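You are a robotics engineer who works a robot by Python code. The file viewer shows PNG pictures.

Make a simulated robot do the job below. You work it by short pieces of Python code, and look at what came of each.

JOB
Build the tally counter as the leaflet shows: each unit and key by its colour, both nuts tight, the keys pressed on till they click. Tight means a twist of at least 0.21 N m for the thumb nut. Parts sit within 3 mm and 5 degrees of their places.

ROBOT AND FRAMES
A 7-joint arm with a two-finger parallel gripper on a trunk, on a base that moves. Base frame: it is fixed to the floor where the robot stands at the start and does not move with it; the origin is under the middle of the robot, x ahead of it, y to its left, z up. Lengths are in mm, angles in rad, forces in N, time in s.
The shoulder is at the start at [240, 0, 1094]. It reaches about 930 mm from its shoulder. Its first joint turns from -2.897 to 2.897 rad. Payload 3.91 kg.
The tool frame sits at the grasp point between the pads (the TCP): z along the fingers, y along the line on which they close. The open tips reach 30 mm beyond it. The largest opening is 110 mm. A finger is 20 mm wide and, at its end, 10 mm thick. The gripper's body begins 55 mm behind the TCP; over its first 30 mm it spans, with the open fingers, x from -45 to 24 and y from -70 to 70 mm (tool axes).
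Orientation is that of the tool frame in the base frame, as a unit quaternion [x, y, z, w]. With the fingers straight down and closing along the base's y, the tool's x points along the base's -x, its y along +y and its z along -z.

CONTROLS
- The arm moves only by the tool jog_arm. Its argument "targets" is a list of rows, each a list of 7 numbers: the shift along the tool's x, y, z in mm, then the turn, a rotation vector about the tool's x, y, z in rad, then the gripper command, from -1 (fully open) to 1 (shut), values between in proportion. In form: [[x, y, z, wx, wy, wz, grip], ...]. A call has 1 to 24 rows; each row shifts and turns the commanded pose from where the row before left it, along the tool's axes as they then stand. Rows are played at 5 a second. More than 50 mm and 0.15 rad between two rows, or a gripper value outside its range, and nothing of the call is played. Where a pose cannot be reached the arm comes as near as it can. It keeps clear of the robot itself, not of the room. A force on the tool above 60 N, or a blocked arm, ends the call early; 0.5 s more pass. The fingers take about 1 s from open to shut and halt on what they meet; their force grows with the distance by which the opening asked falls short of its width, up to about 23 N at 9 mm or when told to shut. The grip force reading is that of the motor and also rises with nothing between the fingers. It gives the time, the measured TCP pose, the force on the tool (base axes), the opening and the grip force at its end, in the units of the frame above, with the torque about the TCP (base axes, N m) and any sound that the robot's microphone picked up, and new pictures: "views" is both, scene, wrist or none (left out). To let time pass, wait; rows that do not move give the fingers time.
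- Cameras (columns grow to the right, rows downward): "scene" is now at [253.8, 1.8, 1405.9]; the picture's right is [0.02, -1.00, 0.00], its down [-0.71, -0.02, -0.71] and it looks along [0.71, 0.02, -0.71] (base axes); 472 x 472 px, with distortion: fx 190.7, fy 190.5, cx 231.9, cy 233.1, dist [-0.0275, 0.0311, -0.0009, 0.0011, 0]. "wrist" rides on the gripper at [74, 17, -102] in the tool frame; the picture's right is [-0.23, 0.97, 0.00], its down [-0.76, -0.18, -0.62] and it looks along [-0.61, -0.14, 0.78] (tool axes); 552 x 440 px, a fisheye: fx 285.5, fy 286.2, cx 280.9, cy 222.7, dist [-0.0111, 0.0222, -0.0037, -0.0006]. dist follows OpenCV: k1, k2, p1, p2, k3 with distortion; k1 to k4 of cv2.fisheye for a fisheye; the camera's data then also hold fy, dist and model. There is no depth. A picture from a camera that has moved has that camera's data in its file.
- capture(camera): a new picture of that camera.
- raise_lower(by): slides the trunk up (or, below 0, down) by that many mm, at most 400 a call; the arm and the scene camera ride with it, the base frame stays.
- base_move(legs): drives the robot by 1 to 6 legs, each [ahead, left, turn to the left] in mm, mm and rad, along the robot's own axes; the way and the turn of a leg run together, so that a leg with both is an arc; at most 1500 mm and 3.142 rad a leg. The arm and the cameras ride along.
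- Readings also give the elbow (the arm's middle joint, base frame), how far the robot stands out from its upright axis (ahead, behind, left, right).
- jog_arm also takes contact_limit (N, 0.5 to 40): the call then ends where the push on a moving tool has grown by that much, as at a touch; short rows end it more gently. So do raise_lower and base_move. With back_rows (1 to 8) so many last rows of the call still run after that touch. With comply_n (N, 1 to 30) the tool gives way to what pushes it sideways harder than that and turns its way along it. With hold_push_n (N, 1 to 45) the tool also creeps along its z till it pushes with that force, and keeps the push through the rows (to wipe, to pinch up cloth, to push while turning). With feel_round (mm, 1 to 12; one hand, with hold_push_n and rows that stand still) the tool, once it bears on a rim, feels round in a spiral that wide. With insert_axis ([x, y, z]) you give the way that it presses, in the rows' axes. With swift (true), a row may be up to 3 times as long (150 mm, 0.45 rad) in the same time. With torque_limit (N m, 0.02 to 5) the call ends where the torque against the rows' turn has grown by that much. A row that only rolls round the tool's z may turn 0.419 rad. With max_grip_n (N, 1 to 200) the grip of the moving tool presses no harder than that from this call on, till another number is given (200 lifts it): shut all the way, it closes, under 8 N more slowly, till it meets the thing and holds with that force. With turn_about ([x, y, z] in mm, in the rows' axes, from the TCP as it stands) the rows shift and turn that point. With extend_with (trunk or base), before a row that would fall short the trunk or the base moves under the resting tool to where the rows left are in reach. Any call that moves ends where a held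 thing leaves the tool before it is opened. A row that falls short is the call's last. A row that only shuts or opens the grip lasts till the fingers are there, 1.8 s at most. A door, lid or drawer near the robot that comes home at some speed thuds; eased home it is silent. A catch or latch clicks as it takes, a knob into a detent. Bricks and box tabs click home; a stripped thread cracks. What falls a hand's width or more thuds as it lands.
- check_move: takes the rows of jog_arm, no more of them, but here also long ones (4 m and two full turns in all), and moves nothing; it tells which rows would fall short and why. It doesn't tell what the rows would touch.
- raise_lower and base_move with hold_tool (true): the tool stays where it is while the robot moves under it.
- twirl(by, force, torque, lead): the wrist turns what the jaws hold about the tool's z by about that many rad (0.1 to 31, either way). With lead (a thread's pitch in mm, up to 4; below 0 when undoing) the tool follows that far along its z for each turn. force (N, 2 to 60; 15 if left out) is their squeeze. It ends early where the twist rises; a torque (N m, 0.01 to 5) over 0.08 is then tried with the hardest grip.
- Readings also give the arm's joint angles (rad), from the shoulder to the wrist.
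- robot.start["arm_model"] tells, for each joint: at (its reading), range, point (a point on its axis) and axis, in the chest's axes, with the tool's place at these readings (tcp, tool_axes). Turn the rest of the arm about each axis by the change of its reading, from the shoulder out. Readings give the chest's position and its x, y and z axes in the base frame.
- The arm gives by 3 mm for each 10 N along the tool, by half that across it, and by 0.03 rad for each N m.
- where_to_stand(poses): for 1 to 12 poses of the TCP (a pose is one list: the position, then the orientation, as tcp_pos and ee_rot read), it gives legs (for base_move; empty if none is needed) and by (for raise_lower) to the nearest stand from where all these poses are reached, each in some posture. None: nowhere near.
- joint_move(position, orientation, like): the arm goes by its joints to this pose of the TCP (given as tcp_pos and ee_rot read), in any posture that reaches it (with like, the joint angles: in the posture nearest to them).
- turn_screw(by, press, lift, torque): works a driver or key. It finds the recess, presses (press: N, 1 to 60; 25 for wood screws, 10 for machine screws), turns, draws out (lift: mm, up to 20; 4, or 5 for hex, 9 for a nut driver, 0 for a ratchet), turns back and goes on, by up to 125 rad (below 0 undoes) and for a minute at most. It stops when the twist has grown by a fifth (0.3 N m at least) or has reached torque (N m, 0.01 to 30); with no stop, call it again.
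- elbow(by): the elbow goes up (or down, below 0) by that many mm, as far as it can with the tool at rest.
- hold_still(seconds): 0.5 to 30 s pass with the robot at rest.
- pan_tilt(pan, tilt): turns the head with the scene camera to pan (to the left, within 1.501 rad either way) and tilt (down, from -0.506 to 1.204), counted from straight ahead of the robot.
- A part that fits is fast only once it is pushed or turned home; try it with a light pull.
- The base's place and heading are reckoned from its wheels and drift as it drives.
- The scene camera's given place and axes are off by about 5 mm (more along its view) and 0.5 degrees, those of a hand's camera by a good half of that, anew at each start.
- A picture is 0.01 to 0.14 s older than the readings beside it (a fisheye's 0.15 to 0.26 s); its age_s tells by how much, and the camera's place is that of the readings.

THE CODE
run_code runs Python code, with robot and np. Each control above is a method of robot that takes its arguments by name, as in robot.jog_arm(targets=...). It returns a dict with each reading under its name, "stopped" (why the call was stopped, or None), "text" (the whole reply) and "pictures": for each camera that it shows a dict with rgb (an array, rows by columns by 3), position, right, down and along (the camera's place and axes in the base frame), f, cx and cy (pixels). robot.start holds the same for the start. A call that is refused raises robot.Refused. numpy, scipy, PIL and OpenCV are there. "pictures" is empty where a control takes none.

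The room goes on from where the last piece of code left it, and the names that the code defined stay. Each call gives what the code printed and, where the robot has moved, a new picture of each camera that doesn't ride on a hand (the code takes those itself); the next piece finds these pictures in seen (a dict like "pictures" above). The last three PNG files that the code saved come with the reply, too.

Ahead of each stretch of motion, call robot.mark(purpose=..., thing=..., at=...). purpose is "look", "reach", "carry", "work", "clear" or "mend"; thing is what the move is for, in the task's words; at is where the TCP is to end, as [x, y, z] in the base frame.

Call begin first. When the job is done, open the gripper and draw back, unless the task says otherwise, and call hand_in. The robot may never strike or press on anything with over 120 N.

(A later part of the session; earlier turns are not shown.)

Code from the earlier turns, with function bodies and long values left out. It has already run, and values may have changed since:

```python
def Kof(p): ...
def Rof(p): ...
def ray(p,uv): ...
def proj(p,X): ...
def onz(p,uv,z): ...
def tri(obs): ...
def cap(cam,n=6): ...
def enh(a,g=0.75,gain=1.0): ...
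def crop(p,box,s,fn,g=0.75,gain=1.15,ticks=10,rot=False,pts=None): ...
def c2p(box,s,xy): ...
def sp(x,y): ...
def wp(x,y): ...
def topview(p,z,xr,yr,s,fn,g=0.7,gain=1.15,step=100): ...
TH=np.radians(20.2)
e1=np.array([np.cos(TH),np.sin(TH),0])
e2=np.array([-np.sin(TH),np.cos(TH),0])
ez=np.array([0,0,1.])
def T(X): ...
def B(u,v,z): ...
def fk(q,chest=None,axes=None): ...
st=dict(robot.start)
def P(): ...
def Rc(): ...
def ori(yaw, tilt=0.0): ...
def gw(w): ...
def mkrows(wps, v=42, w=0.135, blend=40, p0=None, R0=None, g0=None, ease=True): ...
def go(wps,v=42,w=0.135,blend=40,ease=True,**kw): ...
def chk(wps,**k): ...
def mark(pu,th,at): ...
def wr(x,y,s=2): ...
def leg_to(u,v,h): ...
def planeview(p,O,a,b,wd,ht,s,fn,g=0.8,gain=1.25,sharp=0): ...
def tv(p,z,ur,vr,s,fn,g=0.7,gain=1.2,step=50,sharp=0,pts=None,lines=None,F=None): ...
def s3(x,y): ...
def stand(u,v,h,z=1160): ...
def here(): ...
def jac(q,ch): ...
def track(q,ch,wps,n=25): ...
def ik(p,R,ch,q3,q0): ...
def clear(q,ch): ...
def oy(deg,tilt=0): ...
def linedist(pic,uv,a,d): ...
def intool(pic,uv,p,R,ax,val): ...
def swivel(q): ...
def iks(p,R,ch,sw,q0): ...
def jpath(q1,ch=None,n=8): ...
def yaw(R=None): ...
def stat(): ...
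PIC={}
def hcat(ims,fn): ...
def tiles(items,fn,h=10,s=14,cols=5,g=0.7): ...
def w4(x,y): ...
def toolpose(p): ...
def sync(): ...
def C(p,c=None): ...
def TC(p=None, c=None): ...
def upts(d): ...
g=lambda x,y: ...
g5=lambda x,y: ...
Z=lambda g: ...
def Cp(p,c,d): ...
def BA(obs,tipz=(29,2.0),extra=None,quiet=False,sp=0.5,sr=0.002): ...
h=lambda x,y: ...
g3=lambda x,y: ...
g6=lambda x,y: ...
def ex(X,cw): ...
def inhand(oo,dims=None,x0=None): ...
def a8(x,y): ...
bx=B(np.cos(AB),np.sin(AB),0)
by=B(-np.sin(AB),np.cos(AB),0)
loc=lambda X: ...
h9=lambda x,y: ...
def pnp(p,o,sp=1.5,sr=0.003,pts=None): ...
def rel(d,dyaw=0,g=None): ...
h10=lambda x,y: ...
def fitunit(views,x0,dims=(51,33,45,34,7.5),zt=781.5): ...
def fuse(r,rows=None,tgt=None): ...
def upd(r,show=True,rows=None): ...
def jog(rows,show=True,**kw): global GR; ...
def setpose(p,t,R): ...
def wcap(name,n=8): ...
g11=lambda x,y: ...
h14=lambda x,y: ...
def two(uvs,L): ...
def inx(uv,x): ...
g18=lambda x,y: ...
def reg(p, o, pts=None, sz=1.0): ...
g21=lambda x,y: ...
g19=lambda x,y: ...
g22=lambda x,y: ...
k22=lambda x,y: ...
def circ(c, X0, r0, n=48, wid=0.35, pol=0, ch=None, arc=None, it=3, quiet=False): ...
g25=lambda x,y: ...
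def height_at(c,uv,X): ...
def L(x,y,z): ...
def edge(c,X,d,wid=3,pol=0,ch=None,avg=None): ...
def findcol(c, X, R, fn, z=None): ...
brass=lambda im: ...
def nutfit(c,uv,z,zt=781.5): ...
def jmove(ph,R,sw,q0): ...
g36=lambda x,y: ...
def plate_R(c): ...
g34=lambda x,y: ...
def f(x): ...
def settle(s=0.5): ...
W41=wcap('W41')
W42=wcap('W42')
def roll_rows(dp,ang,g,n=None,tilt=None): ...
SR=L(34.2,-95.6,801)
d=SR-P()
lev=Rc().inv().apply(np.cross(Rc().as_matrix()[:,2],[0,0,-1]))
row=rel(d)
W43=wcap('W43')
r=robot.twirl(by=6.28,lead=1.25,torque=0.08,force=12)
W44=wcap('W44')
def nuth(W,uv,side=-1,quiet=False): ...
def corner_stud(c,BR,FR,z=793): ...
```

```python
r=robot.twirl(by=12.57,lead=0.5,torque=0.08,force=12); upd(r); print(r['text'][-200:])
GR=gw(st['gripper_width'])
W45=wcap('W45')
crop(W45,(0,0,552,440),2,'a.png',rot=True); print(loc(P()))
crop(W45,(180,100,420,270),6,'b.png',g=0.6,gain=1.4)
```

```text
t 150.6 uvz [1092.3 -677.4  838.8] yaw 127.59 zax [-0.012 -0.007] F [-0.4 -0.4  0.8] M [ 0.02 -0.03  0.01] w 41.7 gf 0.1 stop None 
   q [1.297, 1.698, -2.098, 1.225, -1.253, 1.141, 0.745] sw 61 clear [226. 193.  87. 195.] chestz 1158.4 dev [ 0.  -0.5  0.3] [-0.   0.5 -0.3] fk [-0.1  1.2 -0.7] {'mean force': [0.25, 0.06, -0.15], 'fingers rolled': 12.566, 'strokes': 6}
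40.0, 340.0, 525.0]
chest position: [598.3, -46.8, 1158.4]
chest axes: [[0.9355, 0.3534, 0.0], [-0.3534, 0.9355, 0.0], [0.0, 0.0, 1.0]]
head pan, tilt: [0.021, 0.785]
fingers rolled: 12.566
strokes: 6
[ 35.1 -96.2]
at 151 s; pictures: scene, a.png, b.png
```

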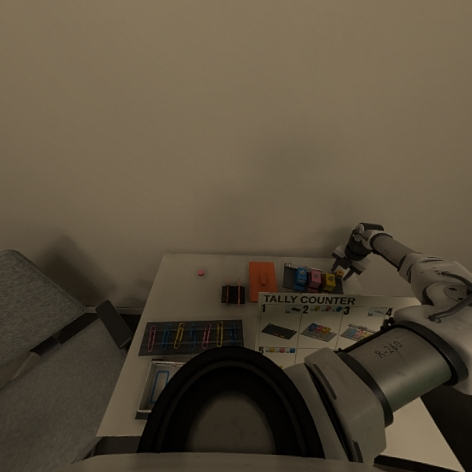

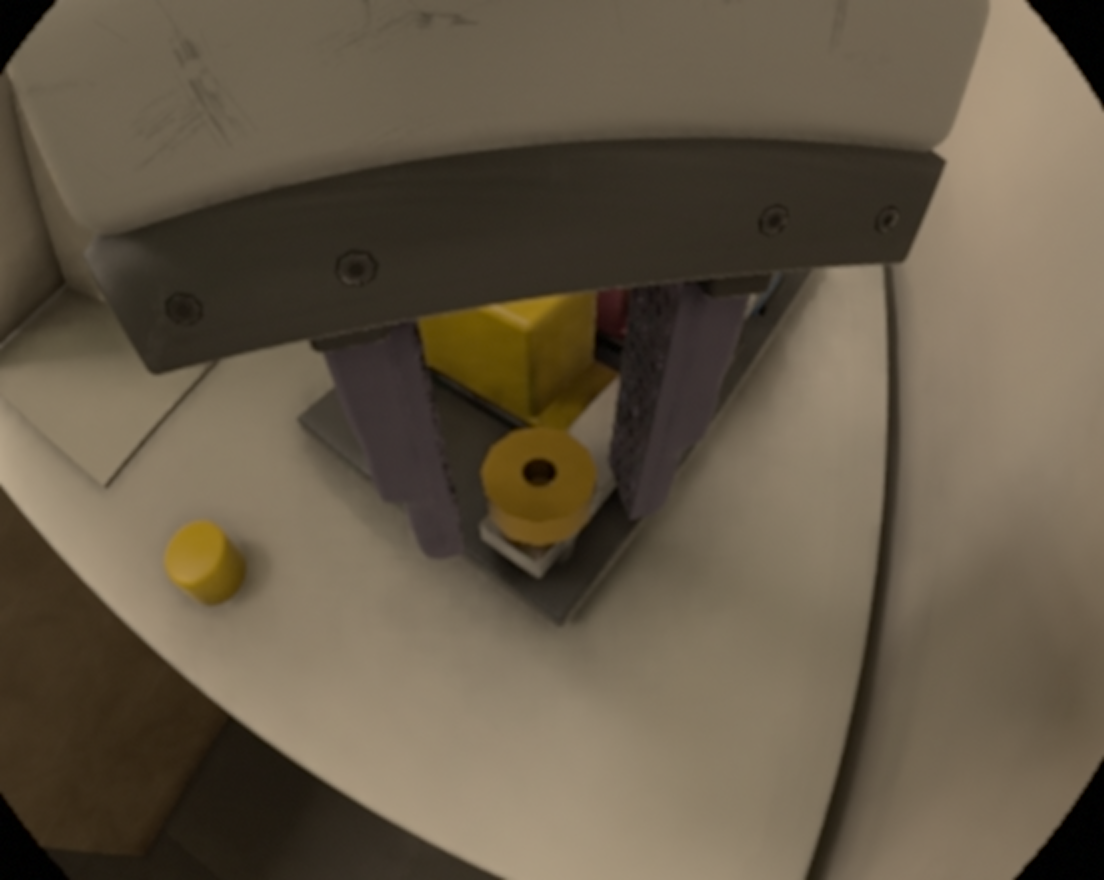

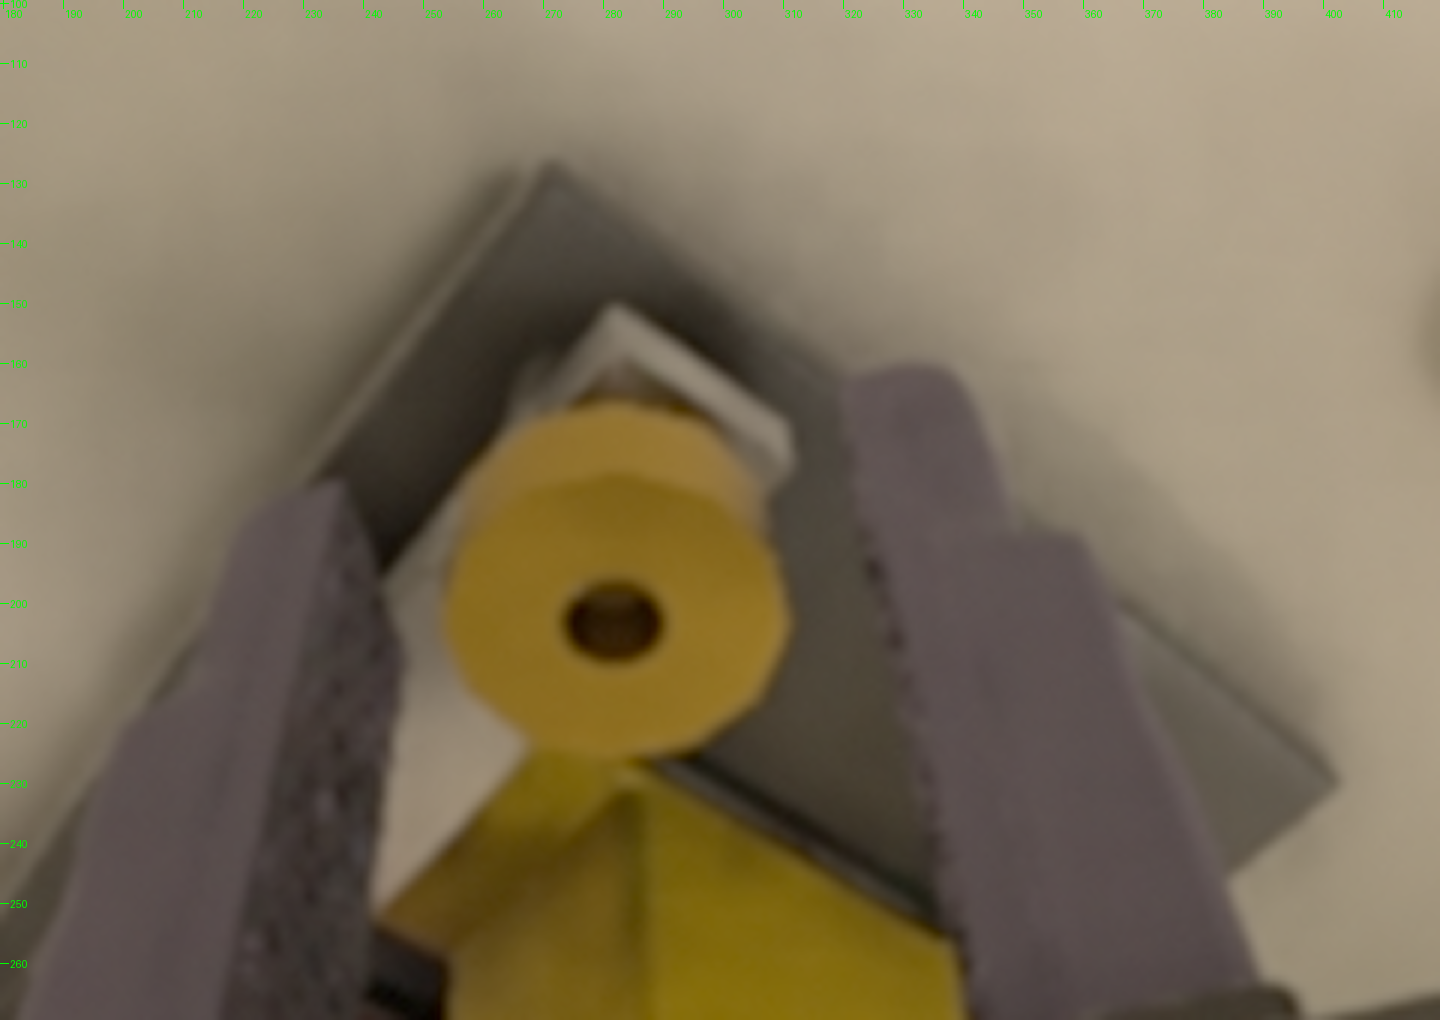

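```python
def level_row(d,g=None,zc=20):
    R=Rc(); z=R.as_matrix()[:,2]; lev=np.cross(z,[0,0,-1]); d=np.array(d,float)+zc*(z-[0,0,-1])
    row=rel(d,g=g); row[3:6]=[float(x) for x in R.inv().apply(lev)]; return row
jog([level_row([0,0,5.5],gw(41.7))])
r=robot.twirl(by=25.13,lead=1.25,torque=0.08,force=12); upd(r); print(r['text'][-250:])
GR=gw(st['gripper_width'])
W46=wcap('W46')
crop(W46,(0,0,552,440),2,'a.png',rot=True); print(loc(P()))
crop(W46,(180,100,420,270),6,'b.png',g=0.6,gain=1.4)
```

```text
t 151.2 uvz [1091.9 -676.9  844.5] yaw 127.62 zax [-0.001 -0.002] F [ 0.2 -0.6  0.1] M [-0.    0.02  0.  ] w 41.7 gf 0.1 stop None 
   q [1.307, 1.707, -2.091, 1.239, -1.251, 1.136, 0.747] sw 61 clear [231. 198.  90. 192.] chestz 1158.5 dev [0.3 0.8 0.6] [-0.5  0.3 -0.1] fk [ 0.1  0.7 -0.9] {"joints allow a turn about the tool's z of": [2.443, -3.665]}
t 168.2 uvz [1092.  -677.   844.2] yaw 136.27 zax [-0.001 -0.003] F [-0.4 -0.  -0.1] M [ 0.03 -0.   -0.03] w 41.7 gf 0.2 stop the twist at the wrist rose to the torque asked for 
   q [1.312, 1.7, -2.077, 1.239, -1.264, 1.145, 0.597] sw 62 clear [230. 197.  88. 192.] chestz 1158.4 dev [ 0.4 -0.2 -0.2] [-0.4  0.2  0.2] fk [ 0.3  0.6 -0.2] {'mean force': [-0.09, 0.19, -0.4], 'fingers rolled': 3.927, 'strokes': 4}
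0, 520.0]
chest position: [598.3, -46.8, 1158.4]
chest axes: [[0.9355, 0.3534, 0.0], [-0.3534, 0.9355, 0.0], [0.0, 0.0, 1.0]]
head pan, tilt: [0.021, 0.785]
fingers rolled: 3.927
strokes: 4
stopped: the twist at the wrist rose to the torque asked for
[ 34.8 -95.8]
at 168 s; pictures: scene, a.png, b.png
```

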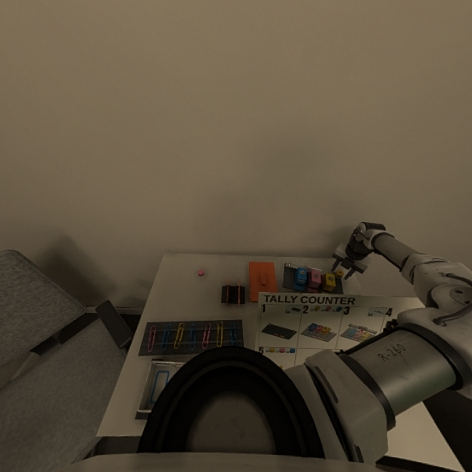

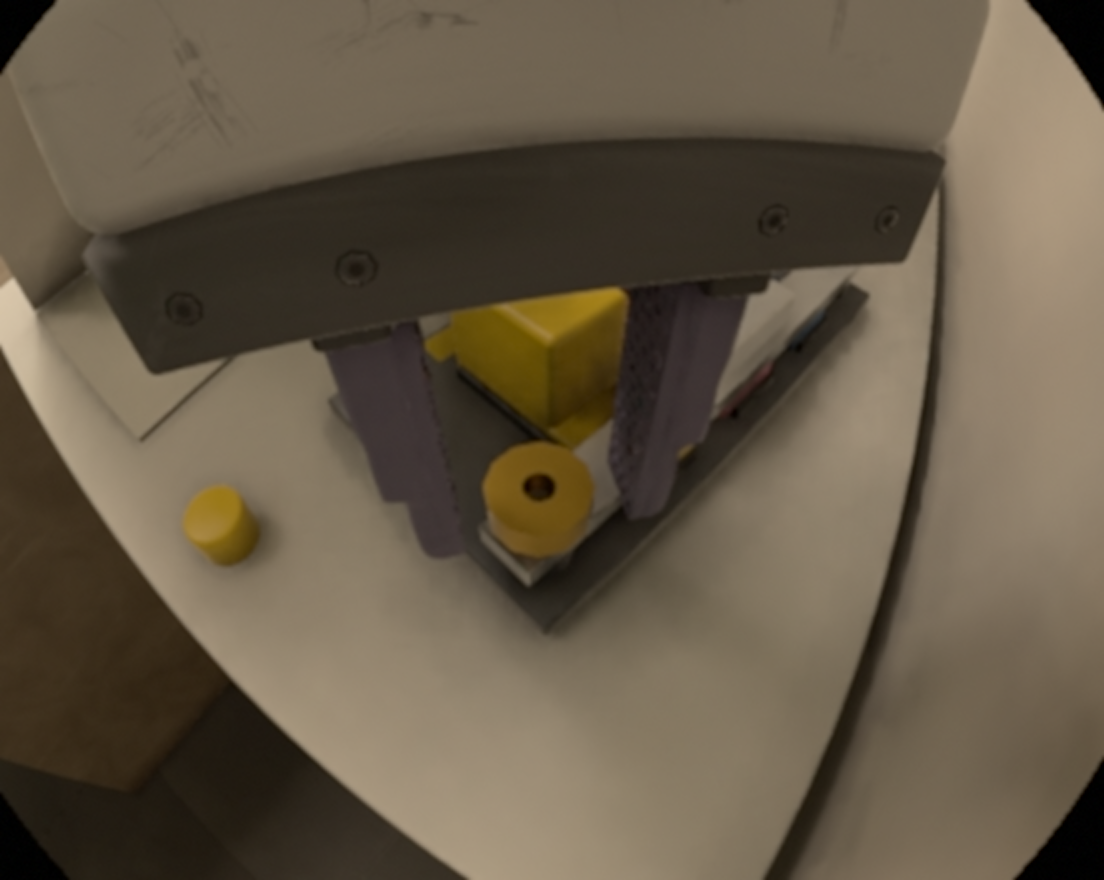

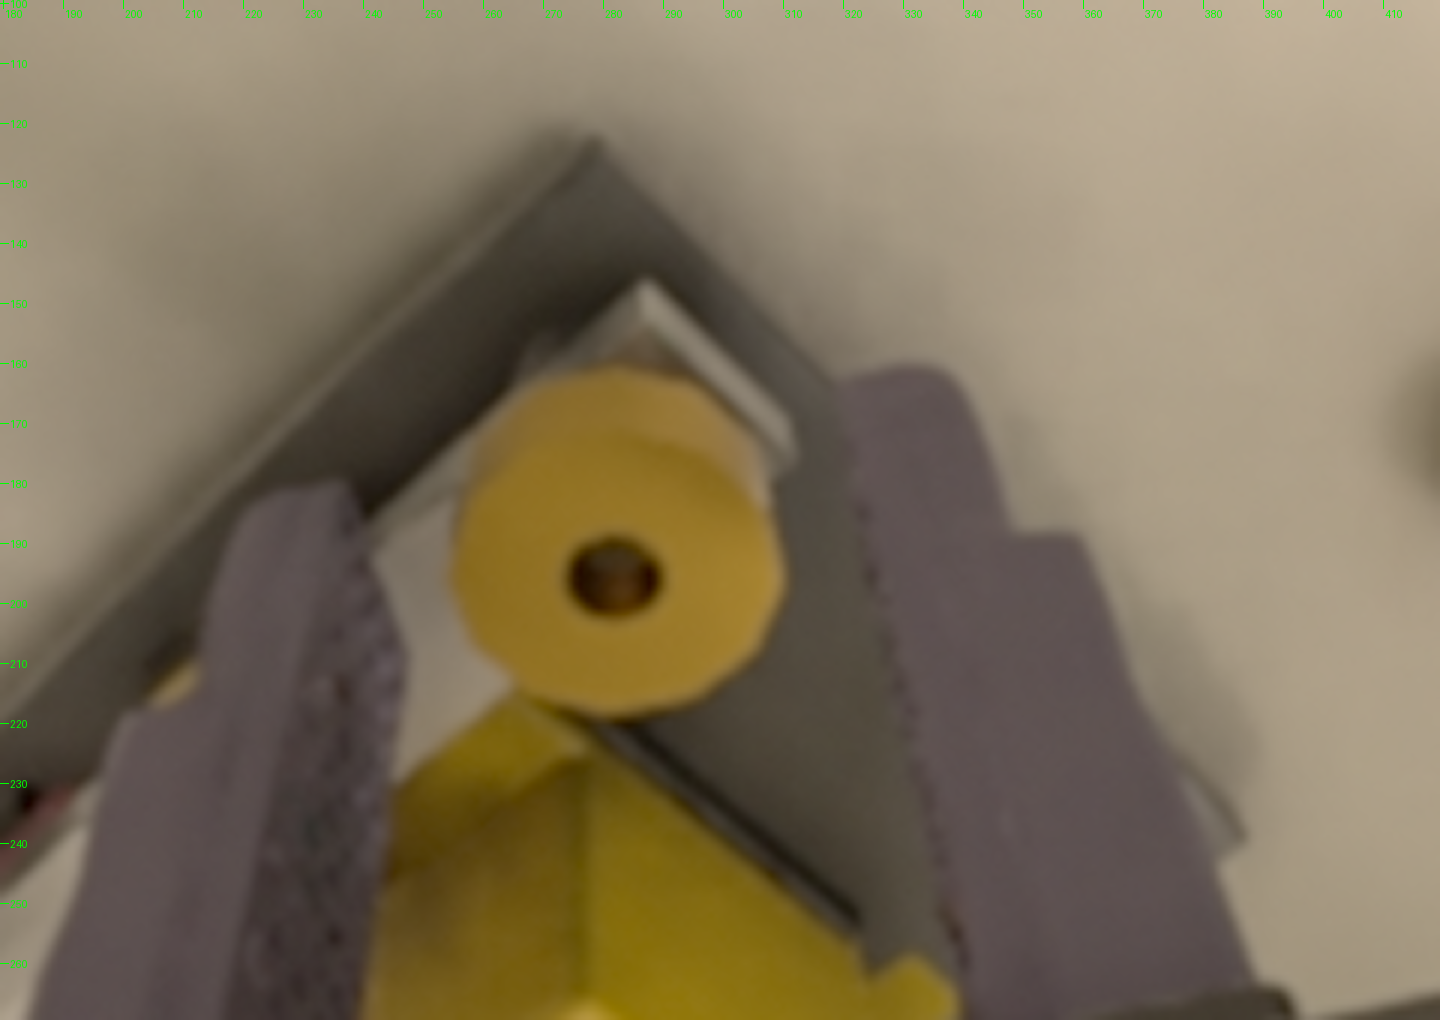

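```python
g46=lambda x,y:c2p((180,100),6,(x,y))
for W,BR,FR,cb,ct,nb,nt,nf,hole,lft,rgt in [(W46,(597,135),(1250,838),(646,277),(645,326),(620,365),(620,436),(613,718),(614,578),(448,570),(786,580)),(W45,(552,160),(1341,781),(615,302),(615,352),(622,400),(621,473),(615,762),(613,622),(441,615),(793,622))]:
    c=C(W)
    for zp in (793,791):
        S_,l,an=corner_stud(c,g46(*BR),g46(*FR),zp); zt=height_at(c,g46(*hole),S_)
        Rv=np.linalg.norm(onz(c,g46(*lft),zt)-onz(c,g46(*rgt),zt))/2; vt=onz(c,g46(*nt),zt); Cb=onz(c,g46(*cb),zp+8)
        print('zp',zp,'len',round(l,1),'ang',round(an,2),'stud',loc(S_),'tcp',loc(W['tcp']),'nut top',round(zt,1),'R',round(Rv,2),round(np.linalg.norm((vt-S_)[:2]),2),'nut bottom',round(height_at(c,g46(*nb),vt),1),'bar corner',loc(Cb),'bar top',round(height_at(c,g46(*ct),Cb),1))
crop(W46,(245,135,320,210),14,'b.png',g=0.7,gain=1.5)
S46=cap('scene',8); crop(S46,(280,245,360,295),16,'a.png')
```

```text
zp 793 len 117.1 ang -0.89 stud [ 36.3 -97.5] tcp [ 34.8 -95.8] nut top 828.6 R 13.5 12.82 nut bottom 816.2 bar corner [  44.5 -109.5] bar top 811.6
zp 791 len 118.7 ang -0.89 stud [ 35.8 -97.1] tcp [ 34.8 -95.8] nut top 827.6 R 13.62 12.93 nut bottom 815.1 bar corner [  43.9 -109. ] bar top 809.8
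zp 793 len 116.5 ang -1.01 stud [ 36.1 -98.3] tcp [ 35.1 -96.2] nut top 829.2 R 13.55 13.09 nut bottom 817.6 bar corner [  44.5 -109.7] bar top 811.1
zp 791 len 118.1 ang -1.01 stud [ 35.7 -97.7] tcp [ 35.1 -96.2] nut top 828.2 R 13.67 13.21 nut bottom 816.5 bar corner [  44. -109.] bar top 809.3
at 168 s; pictures: b.png, a.png
```

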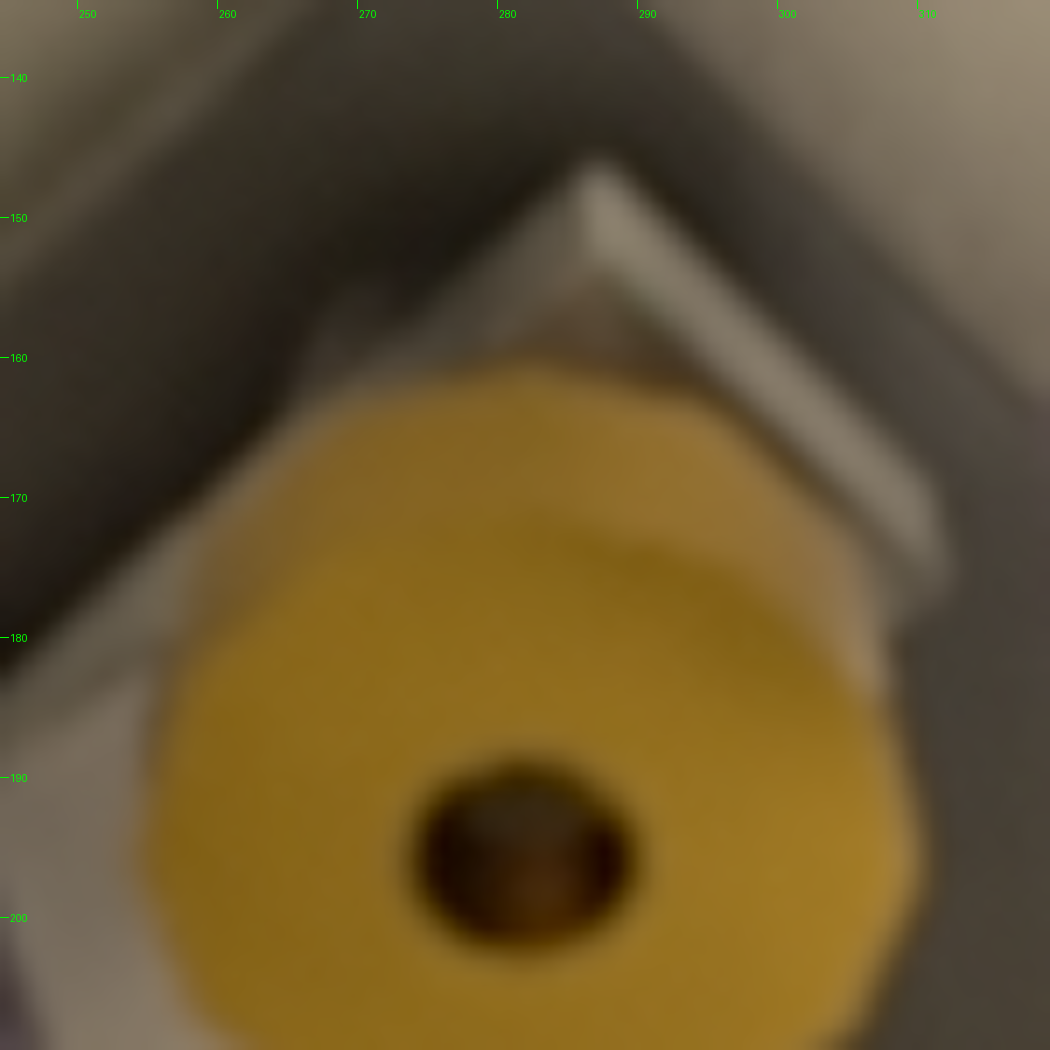

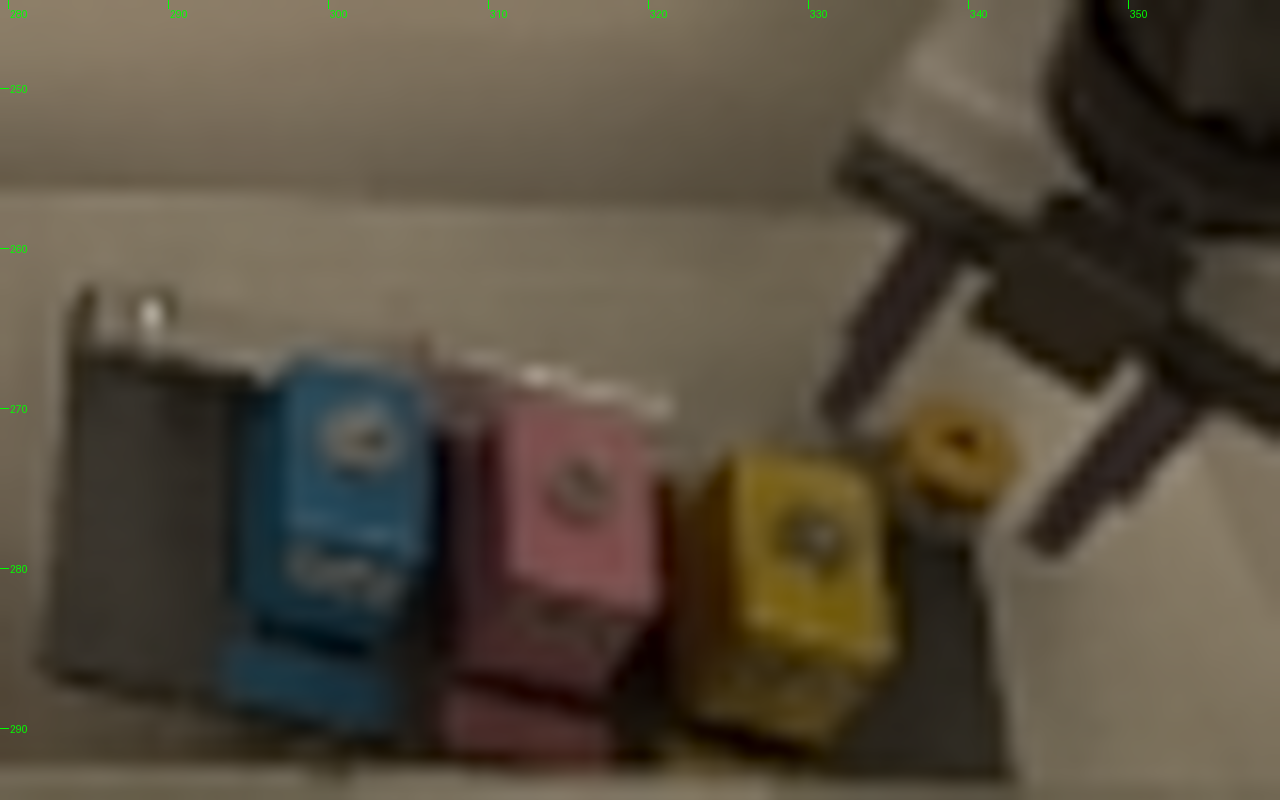

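```python
r=jog([[0,0,2,0,0,0,GR],Z(1.0)],max_grip_n=200)
r=jog([[0,0,0,0,0,0.015,1]]*5+[Z(1.0)]*2,torque_limit=0.32)
print([robot.hold_still(seconds=0.5)['wrist_torque'] for i in range(1)])
```

```text
t 169.0 uvz [1092.1 -676.8  842.3] yaw 136.25 zax [-0.001 -0.003] F [ 0.1 -0.7  0.4] M [-0.01  0.01  0.01] w 26.4 gf 23.0 stop None 
   q [1.311, 1.696, -2.079, 1.236, -1.265, 1.141, 0.597] sw 62 clear [229. 195.  87. 192.] chestz 1158.4 dev [-0.3  0.1  0.1] [ 0.4  0.2 -0.1] fk [ 0.3  0.1 -0.6] {"joints allow a turn about the tool's z of": [2.618, -3.491]}
t 170.5 uvz [1092.2 -676.9  842.3] yaw 132.13 zax [-0.    -0.003] F [ 0.2 -0.6  0.3] M [-0.02  0.01  0.09] w 26.4 gf 23.1 stop None 
   q [1.309, 1.698, -2.084, 1.236, -1.26, 1.14, 0.665] sw 61 clear [229. 195.  87. 192.] chestz 1158.4 dev [ 0.2 -0.6  0.2] [ 0.3  0.3 -0.1] fk [-0.2  0.7 -1.1] {'mean force': [0.04, -0.16, -0.29], "joints allow a turn about the tool's z of": [2.443, -3.665]}
[[0.02, -0.02, 0.04]]
at 171 s; pictures: scene
```

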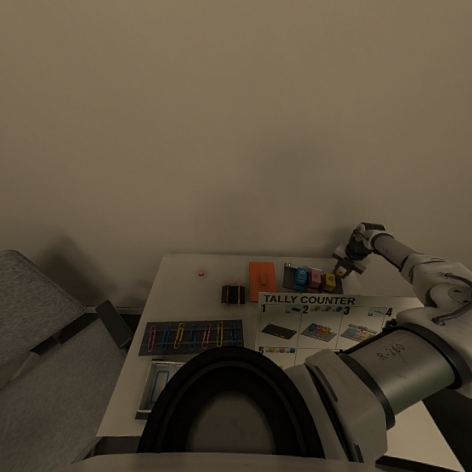

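```python
def plate_ang(W,ys=(-40,-10,20,50,80)):
    c=C(W); vs=np.array([-520,-560,-600,-640,-680,-720.]); tb=np.array([1196+edge(c,B(1196,v,783),e1,wid=7,pol=-1,avg=3*e2) for v in vs])
    print('table edge',tb.round(1),'deg',round(-np.degrees(np.polyfit(vs,tb,1)[0]),2))
W47=wcap('W47')
r=jog([[0,0,0,0,0,0.03,1]]*6+[Z(1.0)]*2,torque_limit=0.25)
W48=wcap('W48')
hcat([tv(C(W),793,(960,1220),(-780,-460),2.2,None,step=20) for W in (W47,W48)],'a.png')
for W in (W44,W46,W47,W48): plate_ang(W)
```

```text
t 173.9 uvz [1092.1 -676.9  842. ] yaw 121.97 zax [-0.    -0.003] F [ 0.6 -1.6 -0.5] M [ 0.13 -0.09  0.15] w 26.4 gf 23.3 stop None 
   q [1.304, 1.707, -2.098, 1.236, -1.246, 1.131, 0.838] sw 60 clear [230. 197.  89. 192.] chestz 1158.4 dev [-0.8 -0.6 -1.5] [0.4 0.4 0.1] fk [ 0.1  0.5 -0.4] {'mean force': [0.14, -0.39, 0.39], "joints allow a turn about the tool's z of": [2.269, -3.84]}
table edge [1197.8 1197.3 1196.9 1196.6 1196.4 1195.9] deg -0.51
table edge [1198.  1197.8 1197.3 1196.8 1196.5 1195.9] deg -0.61
table edge [1198.6 1198.1 1197.6 1197.2 1196.7 1196.2] deg -0.67
table edge [1198.9 1198.1 1197.6 1197.  1196.6 1195.9] deg -0.83
at 174 s; pictures: scene, a.png
```

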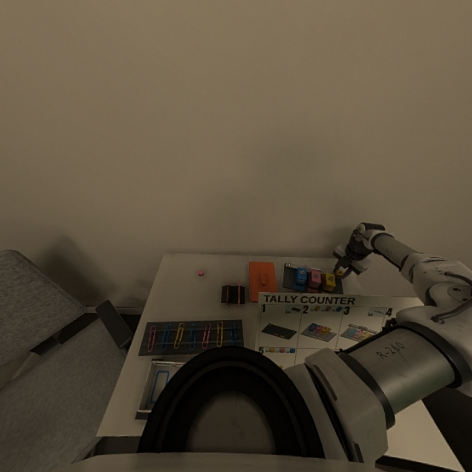

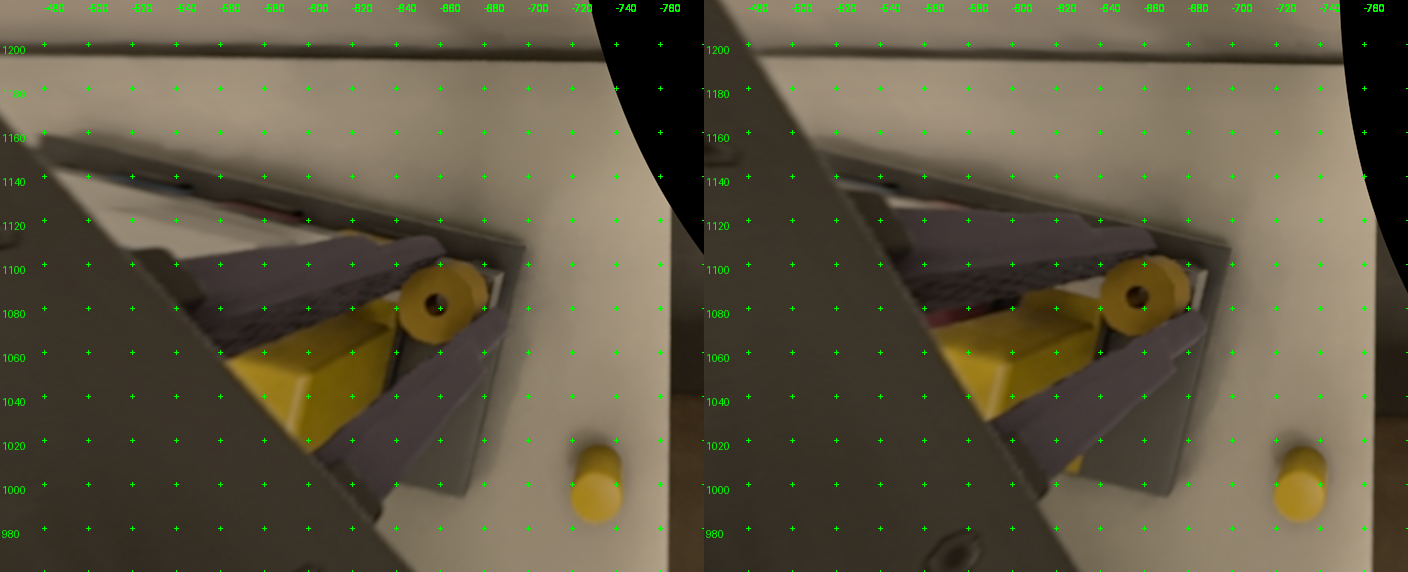

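```python
r=jog([[0,0,0,0,0,0.035,1]]*6+[Z(1.0)]*2,torque_limit=0.22)
W49=wcap('W49')
hcat([tv(C(W),793,(960,1220),(-780,-460),2.2,None,step=20) for W in (W48,W49)],'a.png')
tiles([(n,PIC[n],(281,194)) for n in('W47','W48','W49')],'b.png',h=40,s=6,cols=3)
```

```text
t 175.7 uvz [1091.8 -676.5  842.4] yaw 116.1 zax [-0.001 -0.002] F [ 0.6  0.1 -1.2] M [ 0.05 -0.1  -0.13] w 26.4 gf 23.3 stop stopped in row 4: the torque grew by the amount asked; the commanded pose is now the measured one 
   q [1.302, 1.712, -2.107, 1.236, -1.236, 1.124, 0.944] sw 60 clear [231. 198.  90. 192.] chestz 1158.4 dev [-0.6 -0.1  0.3] [ 0.6  0.1 -0.3] fk [ 0.1 -0.3 -1. ] {"joints allow a turn about the tool's z of": [2.269, -3.84]}
at 176 s; pictures: scene, a.png, b.png
```

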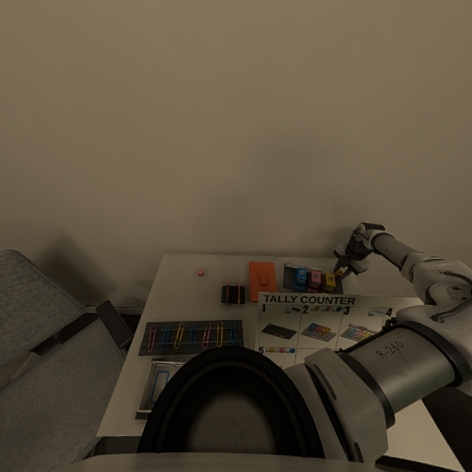

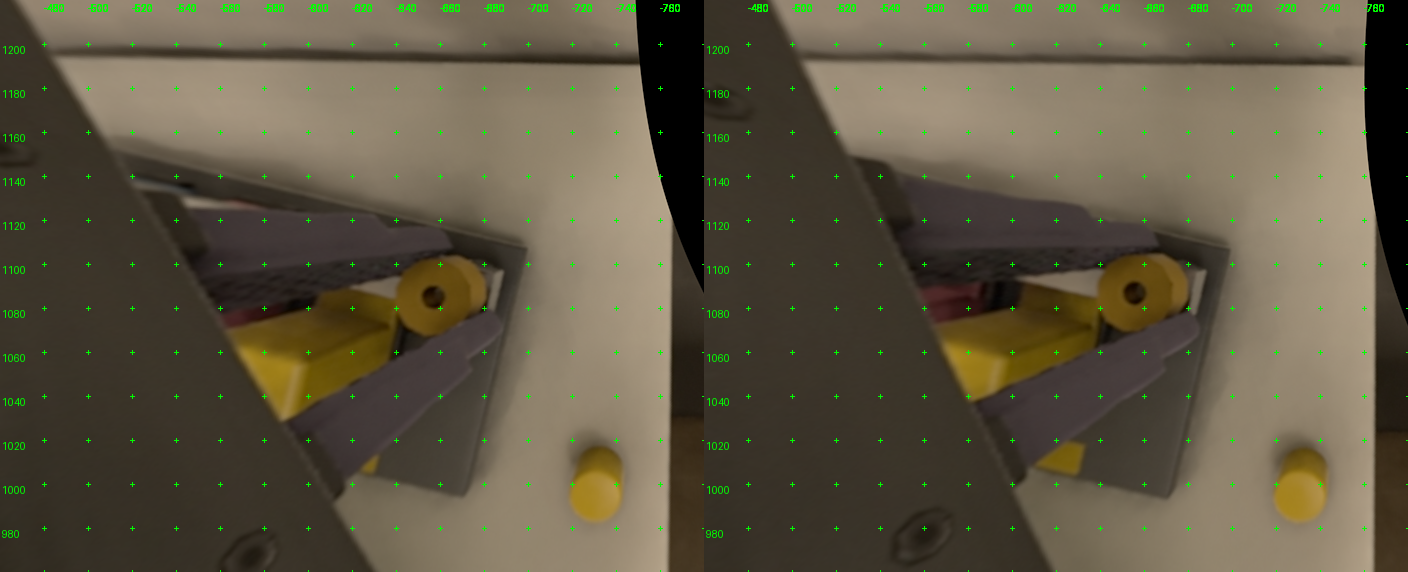

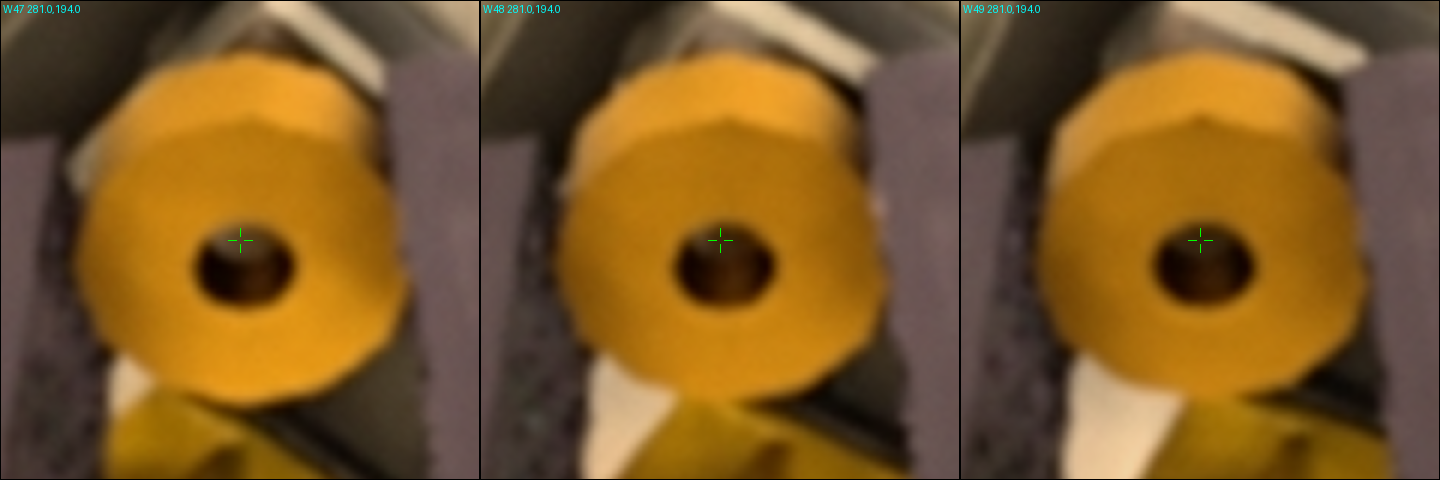

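```python
r=jog([[0,0,0,0,0,0.01,1]]*3+[Z(1.0)]*2,torque_limit=0.55)
```

```text
t 177.5 uvz [1091.9 -676.5  842.4] yaw 114.75 zax [-0.001 -0.002] F [ 0.9 -0.3 -0.2] M [-0.07  0.22  0.19] w 26.4 gf 23.1 stop None 
   q [1.302, 1.712, -2.108, 1.237, -1.236, 1.124, 0.96] sw 60 clear [231. 198.  89. 192.] chestz 1158.4 dev [-0.3 -0.2  0.3] [ 0.4  0.1 -0.3] fk [-0.3  0.  -1.4] {'mean force': [0.09, -0.05, 0.38], "joints allow a turn about the tool's z of": [2.094, -4.014]}
at 178 s; pictures: scene
```

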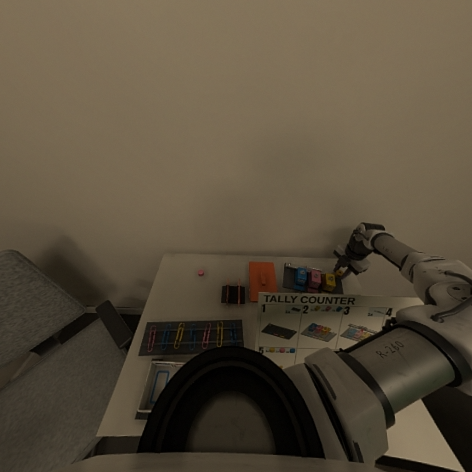

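```python
r=jog([[0,0,0,0,0,0.012,1]]*4+[Z(1.0)]*2,torque_limit=0.30)
```

```text
t 179.2 uvz [1091.9 -676.5  842.3] yaw 112.07 zax [-0.001 -0.003] F [-0.1 -0.8  0.4] M [ 0.   -0.16  0.25] w 26.5 gf 22.6 stop None 
   q [1.3, 1.716, -2.112, 1.237, -1.23, 1.121, 1.011] sw 60 clear [231. 198.  91. 192.] chestz 1158.4 dev [-0.3 -0.1 -0. ] [ 0.3  0.2 -0.2] fk [ 0.2  0.1 -0.4] {'mean force': [-0.11, -0.16, -0.14], "joints allow a turn about the tool's z of": [2.094, -4.014]}
at 179 s; pictures: scene
```

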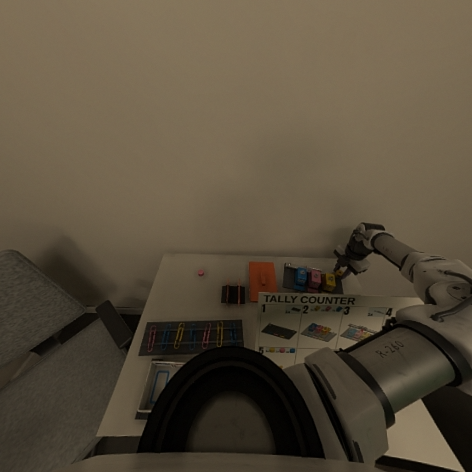

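```python
W50=wcap('W50')
r=jog([[0,0,0,0,0,0.03,1]]*5+[Z(1.0)]*2,torque_limit=0.45)
W51=wcap('W51')
hcat([tv(C(W),793,(960,1220),(-780,-460),2.2,None,step=20) for W in (W50,W51)],'a.png')
tiles([(n,PIC[n],(281,194)) for n in('W49','W50','W51')],'b.png',h=40,s=6,cols=3)
```

```text
t 180.7 uvz [1092.  -676.3  842.4] yaw 103.55 zax [-0.001 -0.002] F [-0.3  0.9  0.8] M [ 0.06 -0.1   0.2 ] w 27.2 gf 22.9 stop None 
   q [1.297, 1.723, -2.124, 1.237, -1.216, 1.112, 1.154] sw 59 clear [233. 199.  92. 192.] chestz 1158.4 dev [0.1 0.6 0.6] [ 0.2  0.2 -0.3] fk [-0.1 -0.6 -0.5] {'mean force': [0.31, 0.69, 0.02], "joints allow a turn about the tool's z of": [1.92, -4.189]}
at 181 s; pictures: scene, a.png, b.png
```

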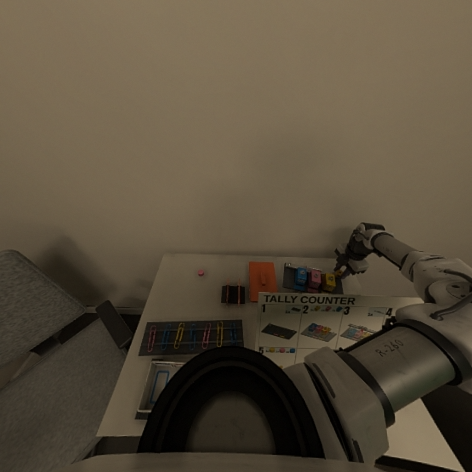

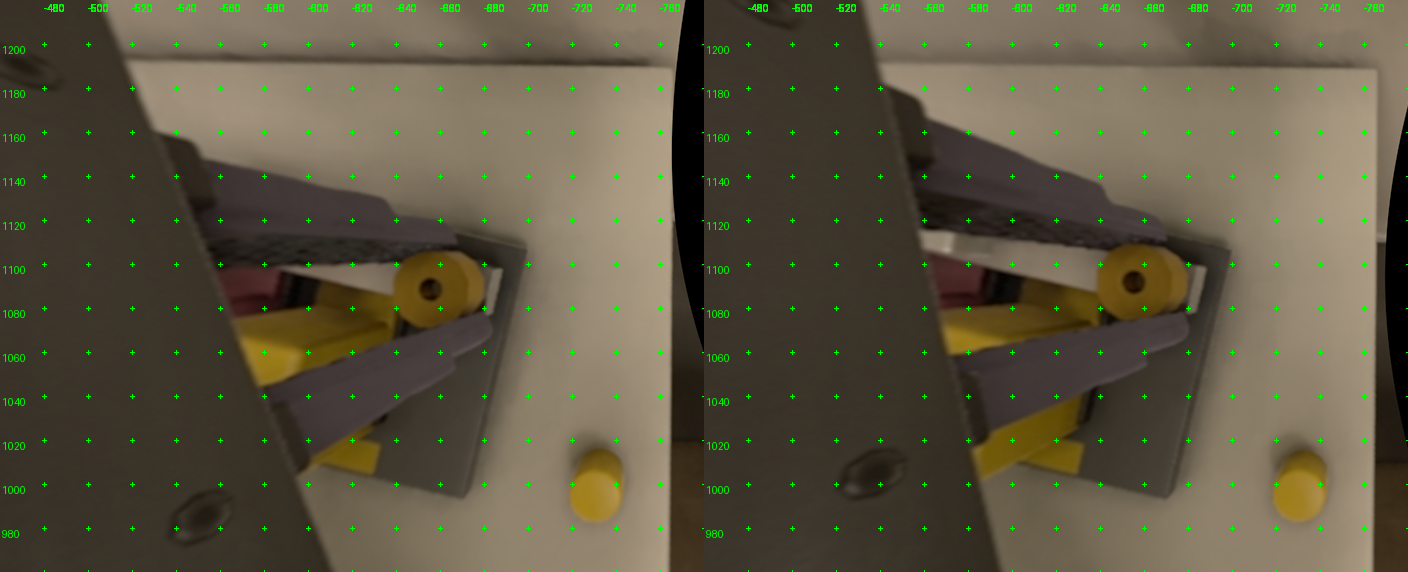

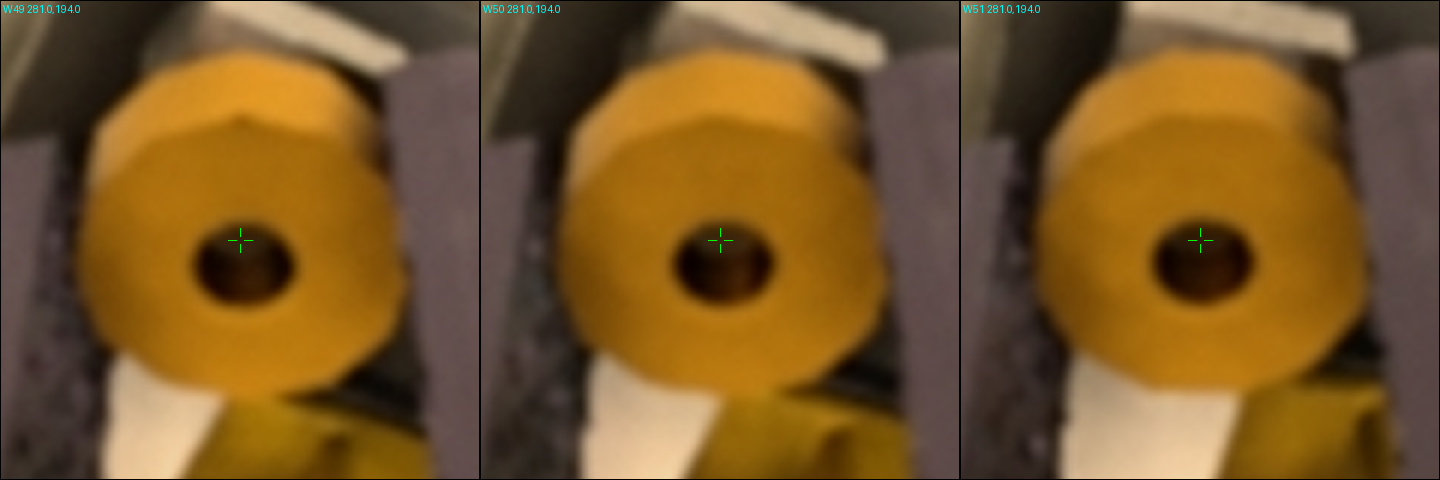

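```python
def nutang(W,uv=(281.5,198),zt=825.3):
    c=C(W); hh=circ(c,onz(c,uv,zt),4.2,pol=1,wid=0.3,ch=(1,1,0)); X=hh[0]
    aw=X-c['position']; aw[2]=0; aw/=np.linalg.norm(aw); a0=np.arctan2(aw[1],aw[0]); out=[]
    for Xc,ac,ch in [(X-[0,0,11.3],a0+np.pi,(1,0,-1.3)),(X,a0,(1,-1,0))]:
        an=ac+np.radians(np.arange(-50,50.1,1.)); rr=np.array([13.7+edge(c,Xc+13.7*np.array([np.cos(a),np.sin(a),0]),[np.cos(a),np.sin(a),0],wid=1.6,pol=-1,ch=ch) for a in an])
        best=None
        for ph in np.arange(0,30,0.25):
            d=(np.degrees(an-TH)-ph)%30-15; A=np.c_[1/np.cos(np.radians(d)),np.cos(an),np.sin(an)]; k=np.linalg.lstsq(A,rr,rcond=None)[0]; e=np.mean(np.abs(A@k-rr))
            if best is None or e<best[1]: best=(ph,round(e,3))
        out.append(best)
    return out,round(yaw(W['R']),1),W['R'].inv().apply(X-W['tcp']).round(1)
for n in ('W44','W45','W46','W47','W48','W49','W50','W51'):
    print(n,nutang(PIC[n],{'W44':(281.7,203.3),'W45':(281.7,203.3),'W46':(282,196)}.get(n,(281.5,198))))
```

```text
W44 ([(np.float64(21.0), np.float64(0.122)), (np.float64(22.75), np.float64(0.206))], np.float64(128.2), array([-2.2, -0.5, 15.7]))
W45 ([(np.float64(20.25), np.float64(0.146)), (np.float64(20.25), np.float64(0.202))], np.float64(127.6), array([-0.6, -0.1, 13.5]))
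W46 ([(np.float64(8.0), np.float64(0.139)), (np.float64(2.0), np.float64(0.156))], np.float64(136.3), array([ 0. ,  0.1, 18.9]))
W47 ([(np.float64(27.25), np.float64(0.127)), (np.float64(29.5), np.float64(0.149))], np.float64(132.1), array([-0.3, -0. , 17. ]))
W48 ([(np.float64(15.5), np.float64(0.187)), (np.float64(18.0), np.float64(0.248))], np.float64(122.0), array([-0. ,  0. , 16.7]))
W49 ([(np.float64(8.75), np.float64(0.173)), (np.float64(11.5), np.float64(0.178))], np.float64(116.1), array([-0.1, -0.1, 17.1]))
W50 ([(np.float64(12.75), np.float64(0.094)), (np.float64(15.75), np.float64(0.149))], np.float64(112.1), array([ 0. , -0.1, 17. ]))
W51 ([(np.float64(10.25), np.float64(0.107)), (np.float64(9.0), np.float64(0.185))], np.float64(103.6), array([ 0.1, -0.1, 17.1]))
at 181 s; pictures: none, as the robot has not moved
```

```python
jog([Z(gw(33)),[0,0,1,0,0,-0.1,gw(33)],[0,0,1,0,0,-0.1,gw(33)],Z(1.0),Z(1.0)])
W52=wcap('W52')
r=jog([[0,0,0,0,0,0.05,1]]*6,torque_limit=0.30)
W53=wcap('W53')
for n in ('W52','W53'): print(n,nutang(PIC[n],(281.5,200.5)))
tiles([(n,PIC[n],(281,196)) for n in('W52','W53')],'b.png',h=40,s=7,cols=3)
```

```text
t 183.5 uvz [1092.3 -676.5  840. ] yaw 114.91 zax [ 0.    -0.003] F [-0.4 -0.8  0.7] M [-0.02  0.08 -0.06] w 26.6 gf 23.2 stop None 
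   q [1.3, 1.709, -2.11, 1.232, -1.236, 1.119, 0.965] sw 60 clear [230. 196.  88. 192.] chestz 1158.4 dev [ 0.4 -0.2 -0.7] [ 0.8 -0.9 -1.3] fk [ 0.2 -1.  -0.6] {'mean force': [0.02, -1.48, 0.09], "joints allow a turn about the tool's z of": [2.094, -4.014]}
t 184.4 uvz [1092.2 -676.6  838.8] yaw 113.41 zax [ 0.001 -0.002] F [-0.7  0.5 -0.1] M [ 0.06 -0.11 -0.02] w 26.6 gf 23.0 stop stopped in row 2: the torque grew by the amount asked; the commanded pose is now the measured one 
   q [1.3, 1.71, -2.114, 1.236, -1.234, 1.117, 0.988] sw 60 clear [230. 196.  88. 192.] chestz 1158.4 dev [-0.5  0.2  0.1] [ 0.5 -0.2 -0.1] fk [-0.7  0.4 -0.7] {"joints allow a turn about the tool's z of": [2.094, -4.014]}
W52 ([(np.float64(12.75), np.float64(0.169)), (np.float64(18.0), np.float64(0.193))], np.float64(114.9), array([-0.7, -0. , 14.7]))
W53 ([(np.float64(11.75), np.float64(0.152)), (np.float64(13.25), np.float64(0.206))], np.float64(113.4), array([ 0.7,  0.2, 13.5]))
at 184 s; pictures: scene, b.png
```

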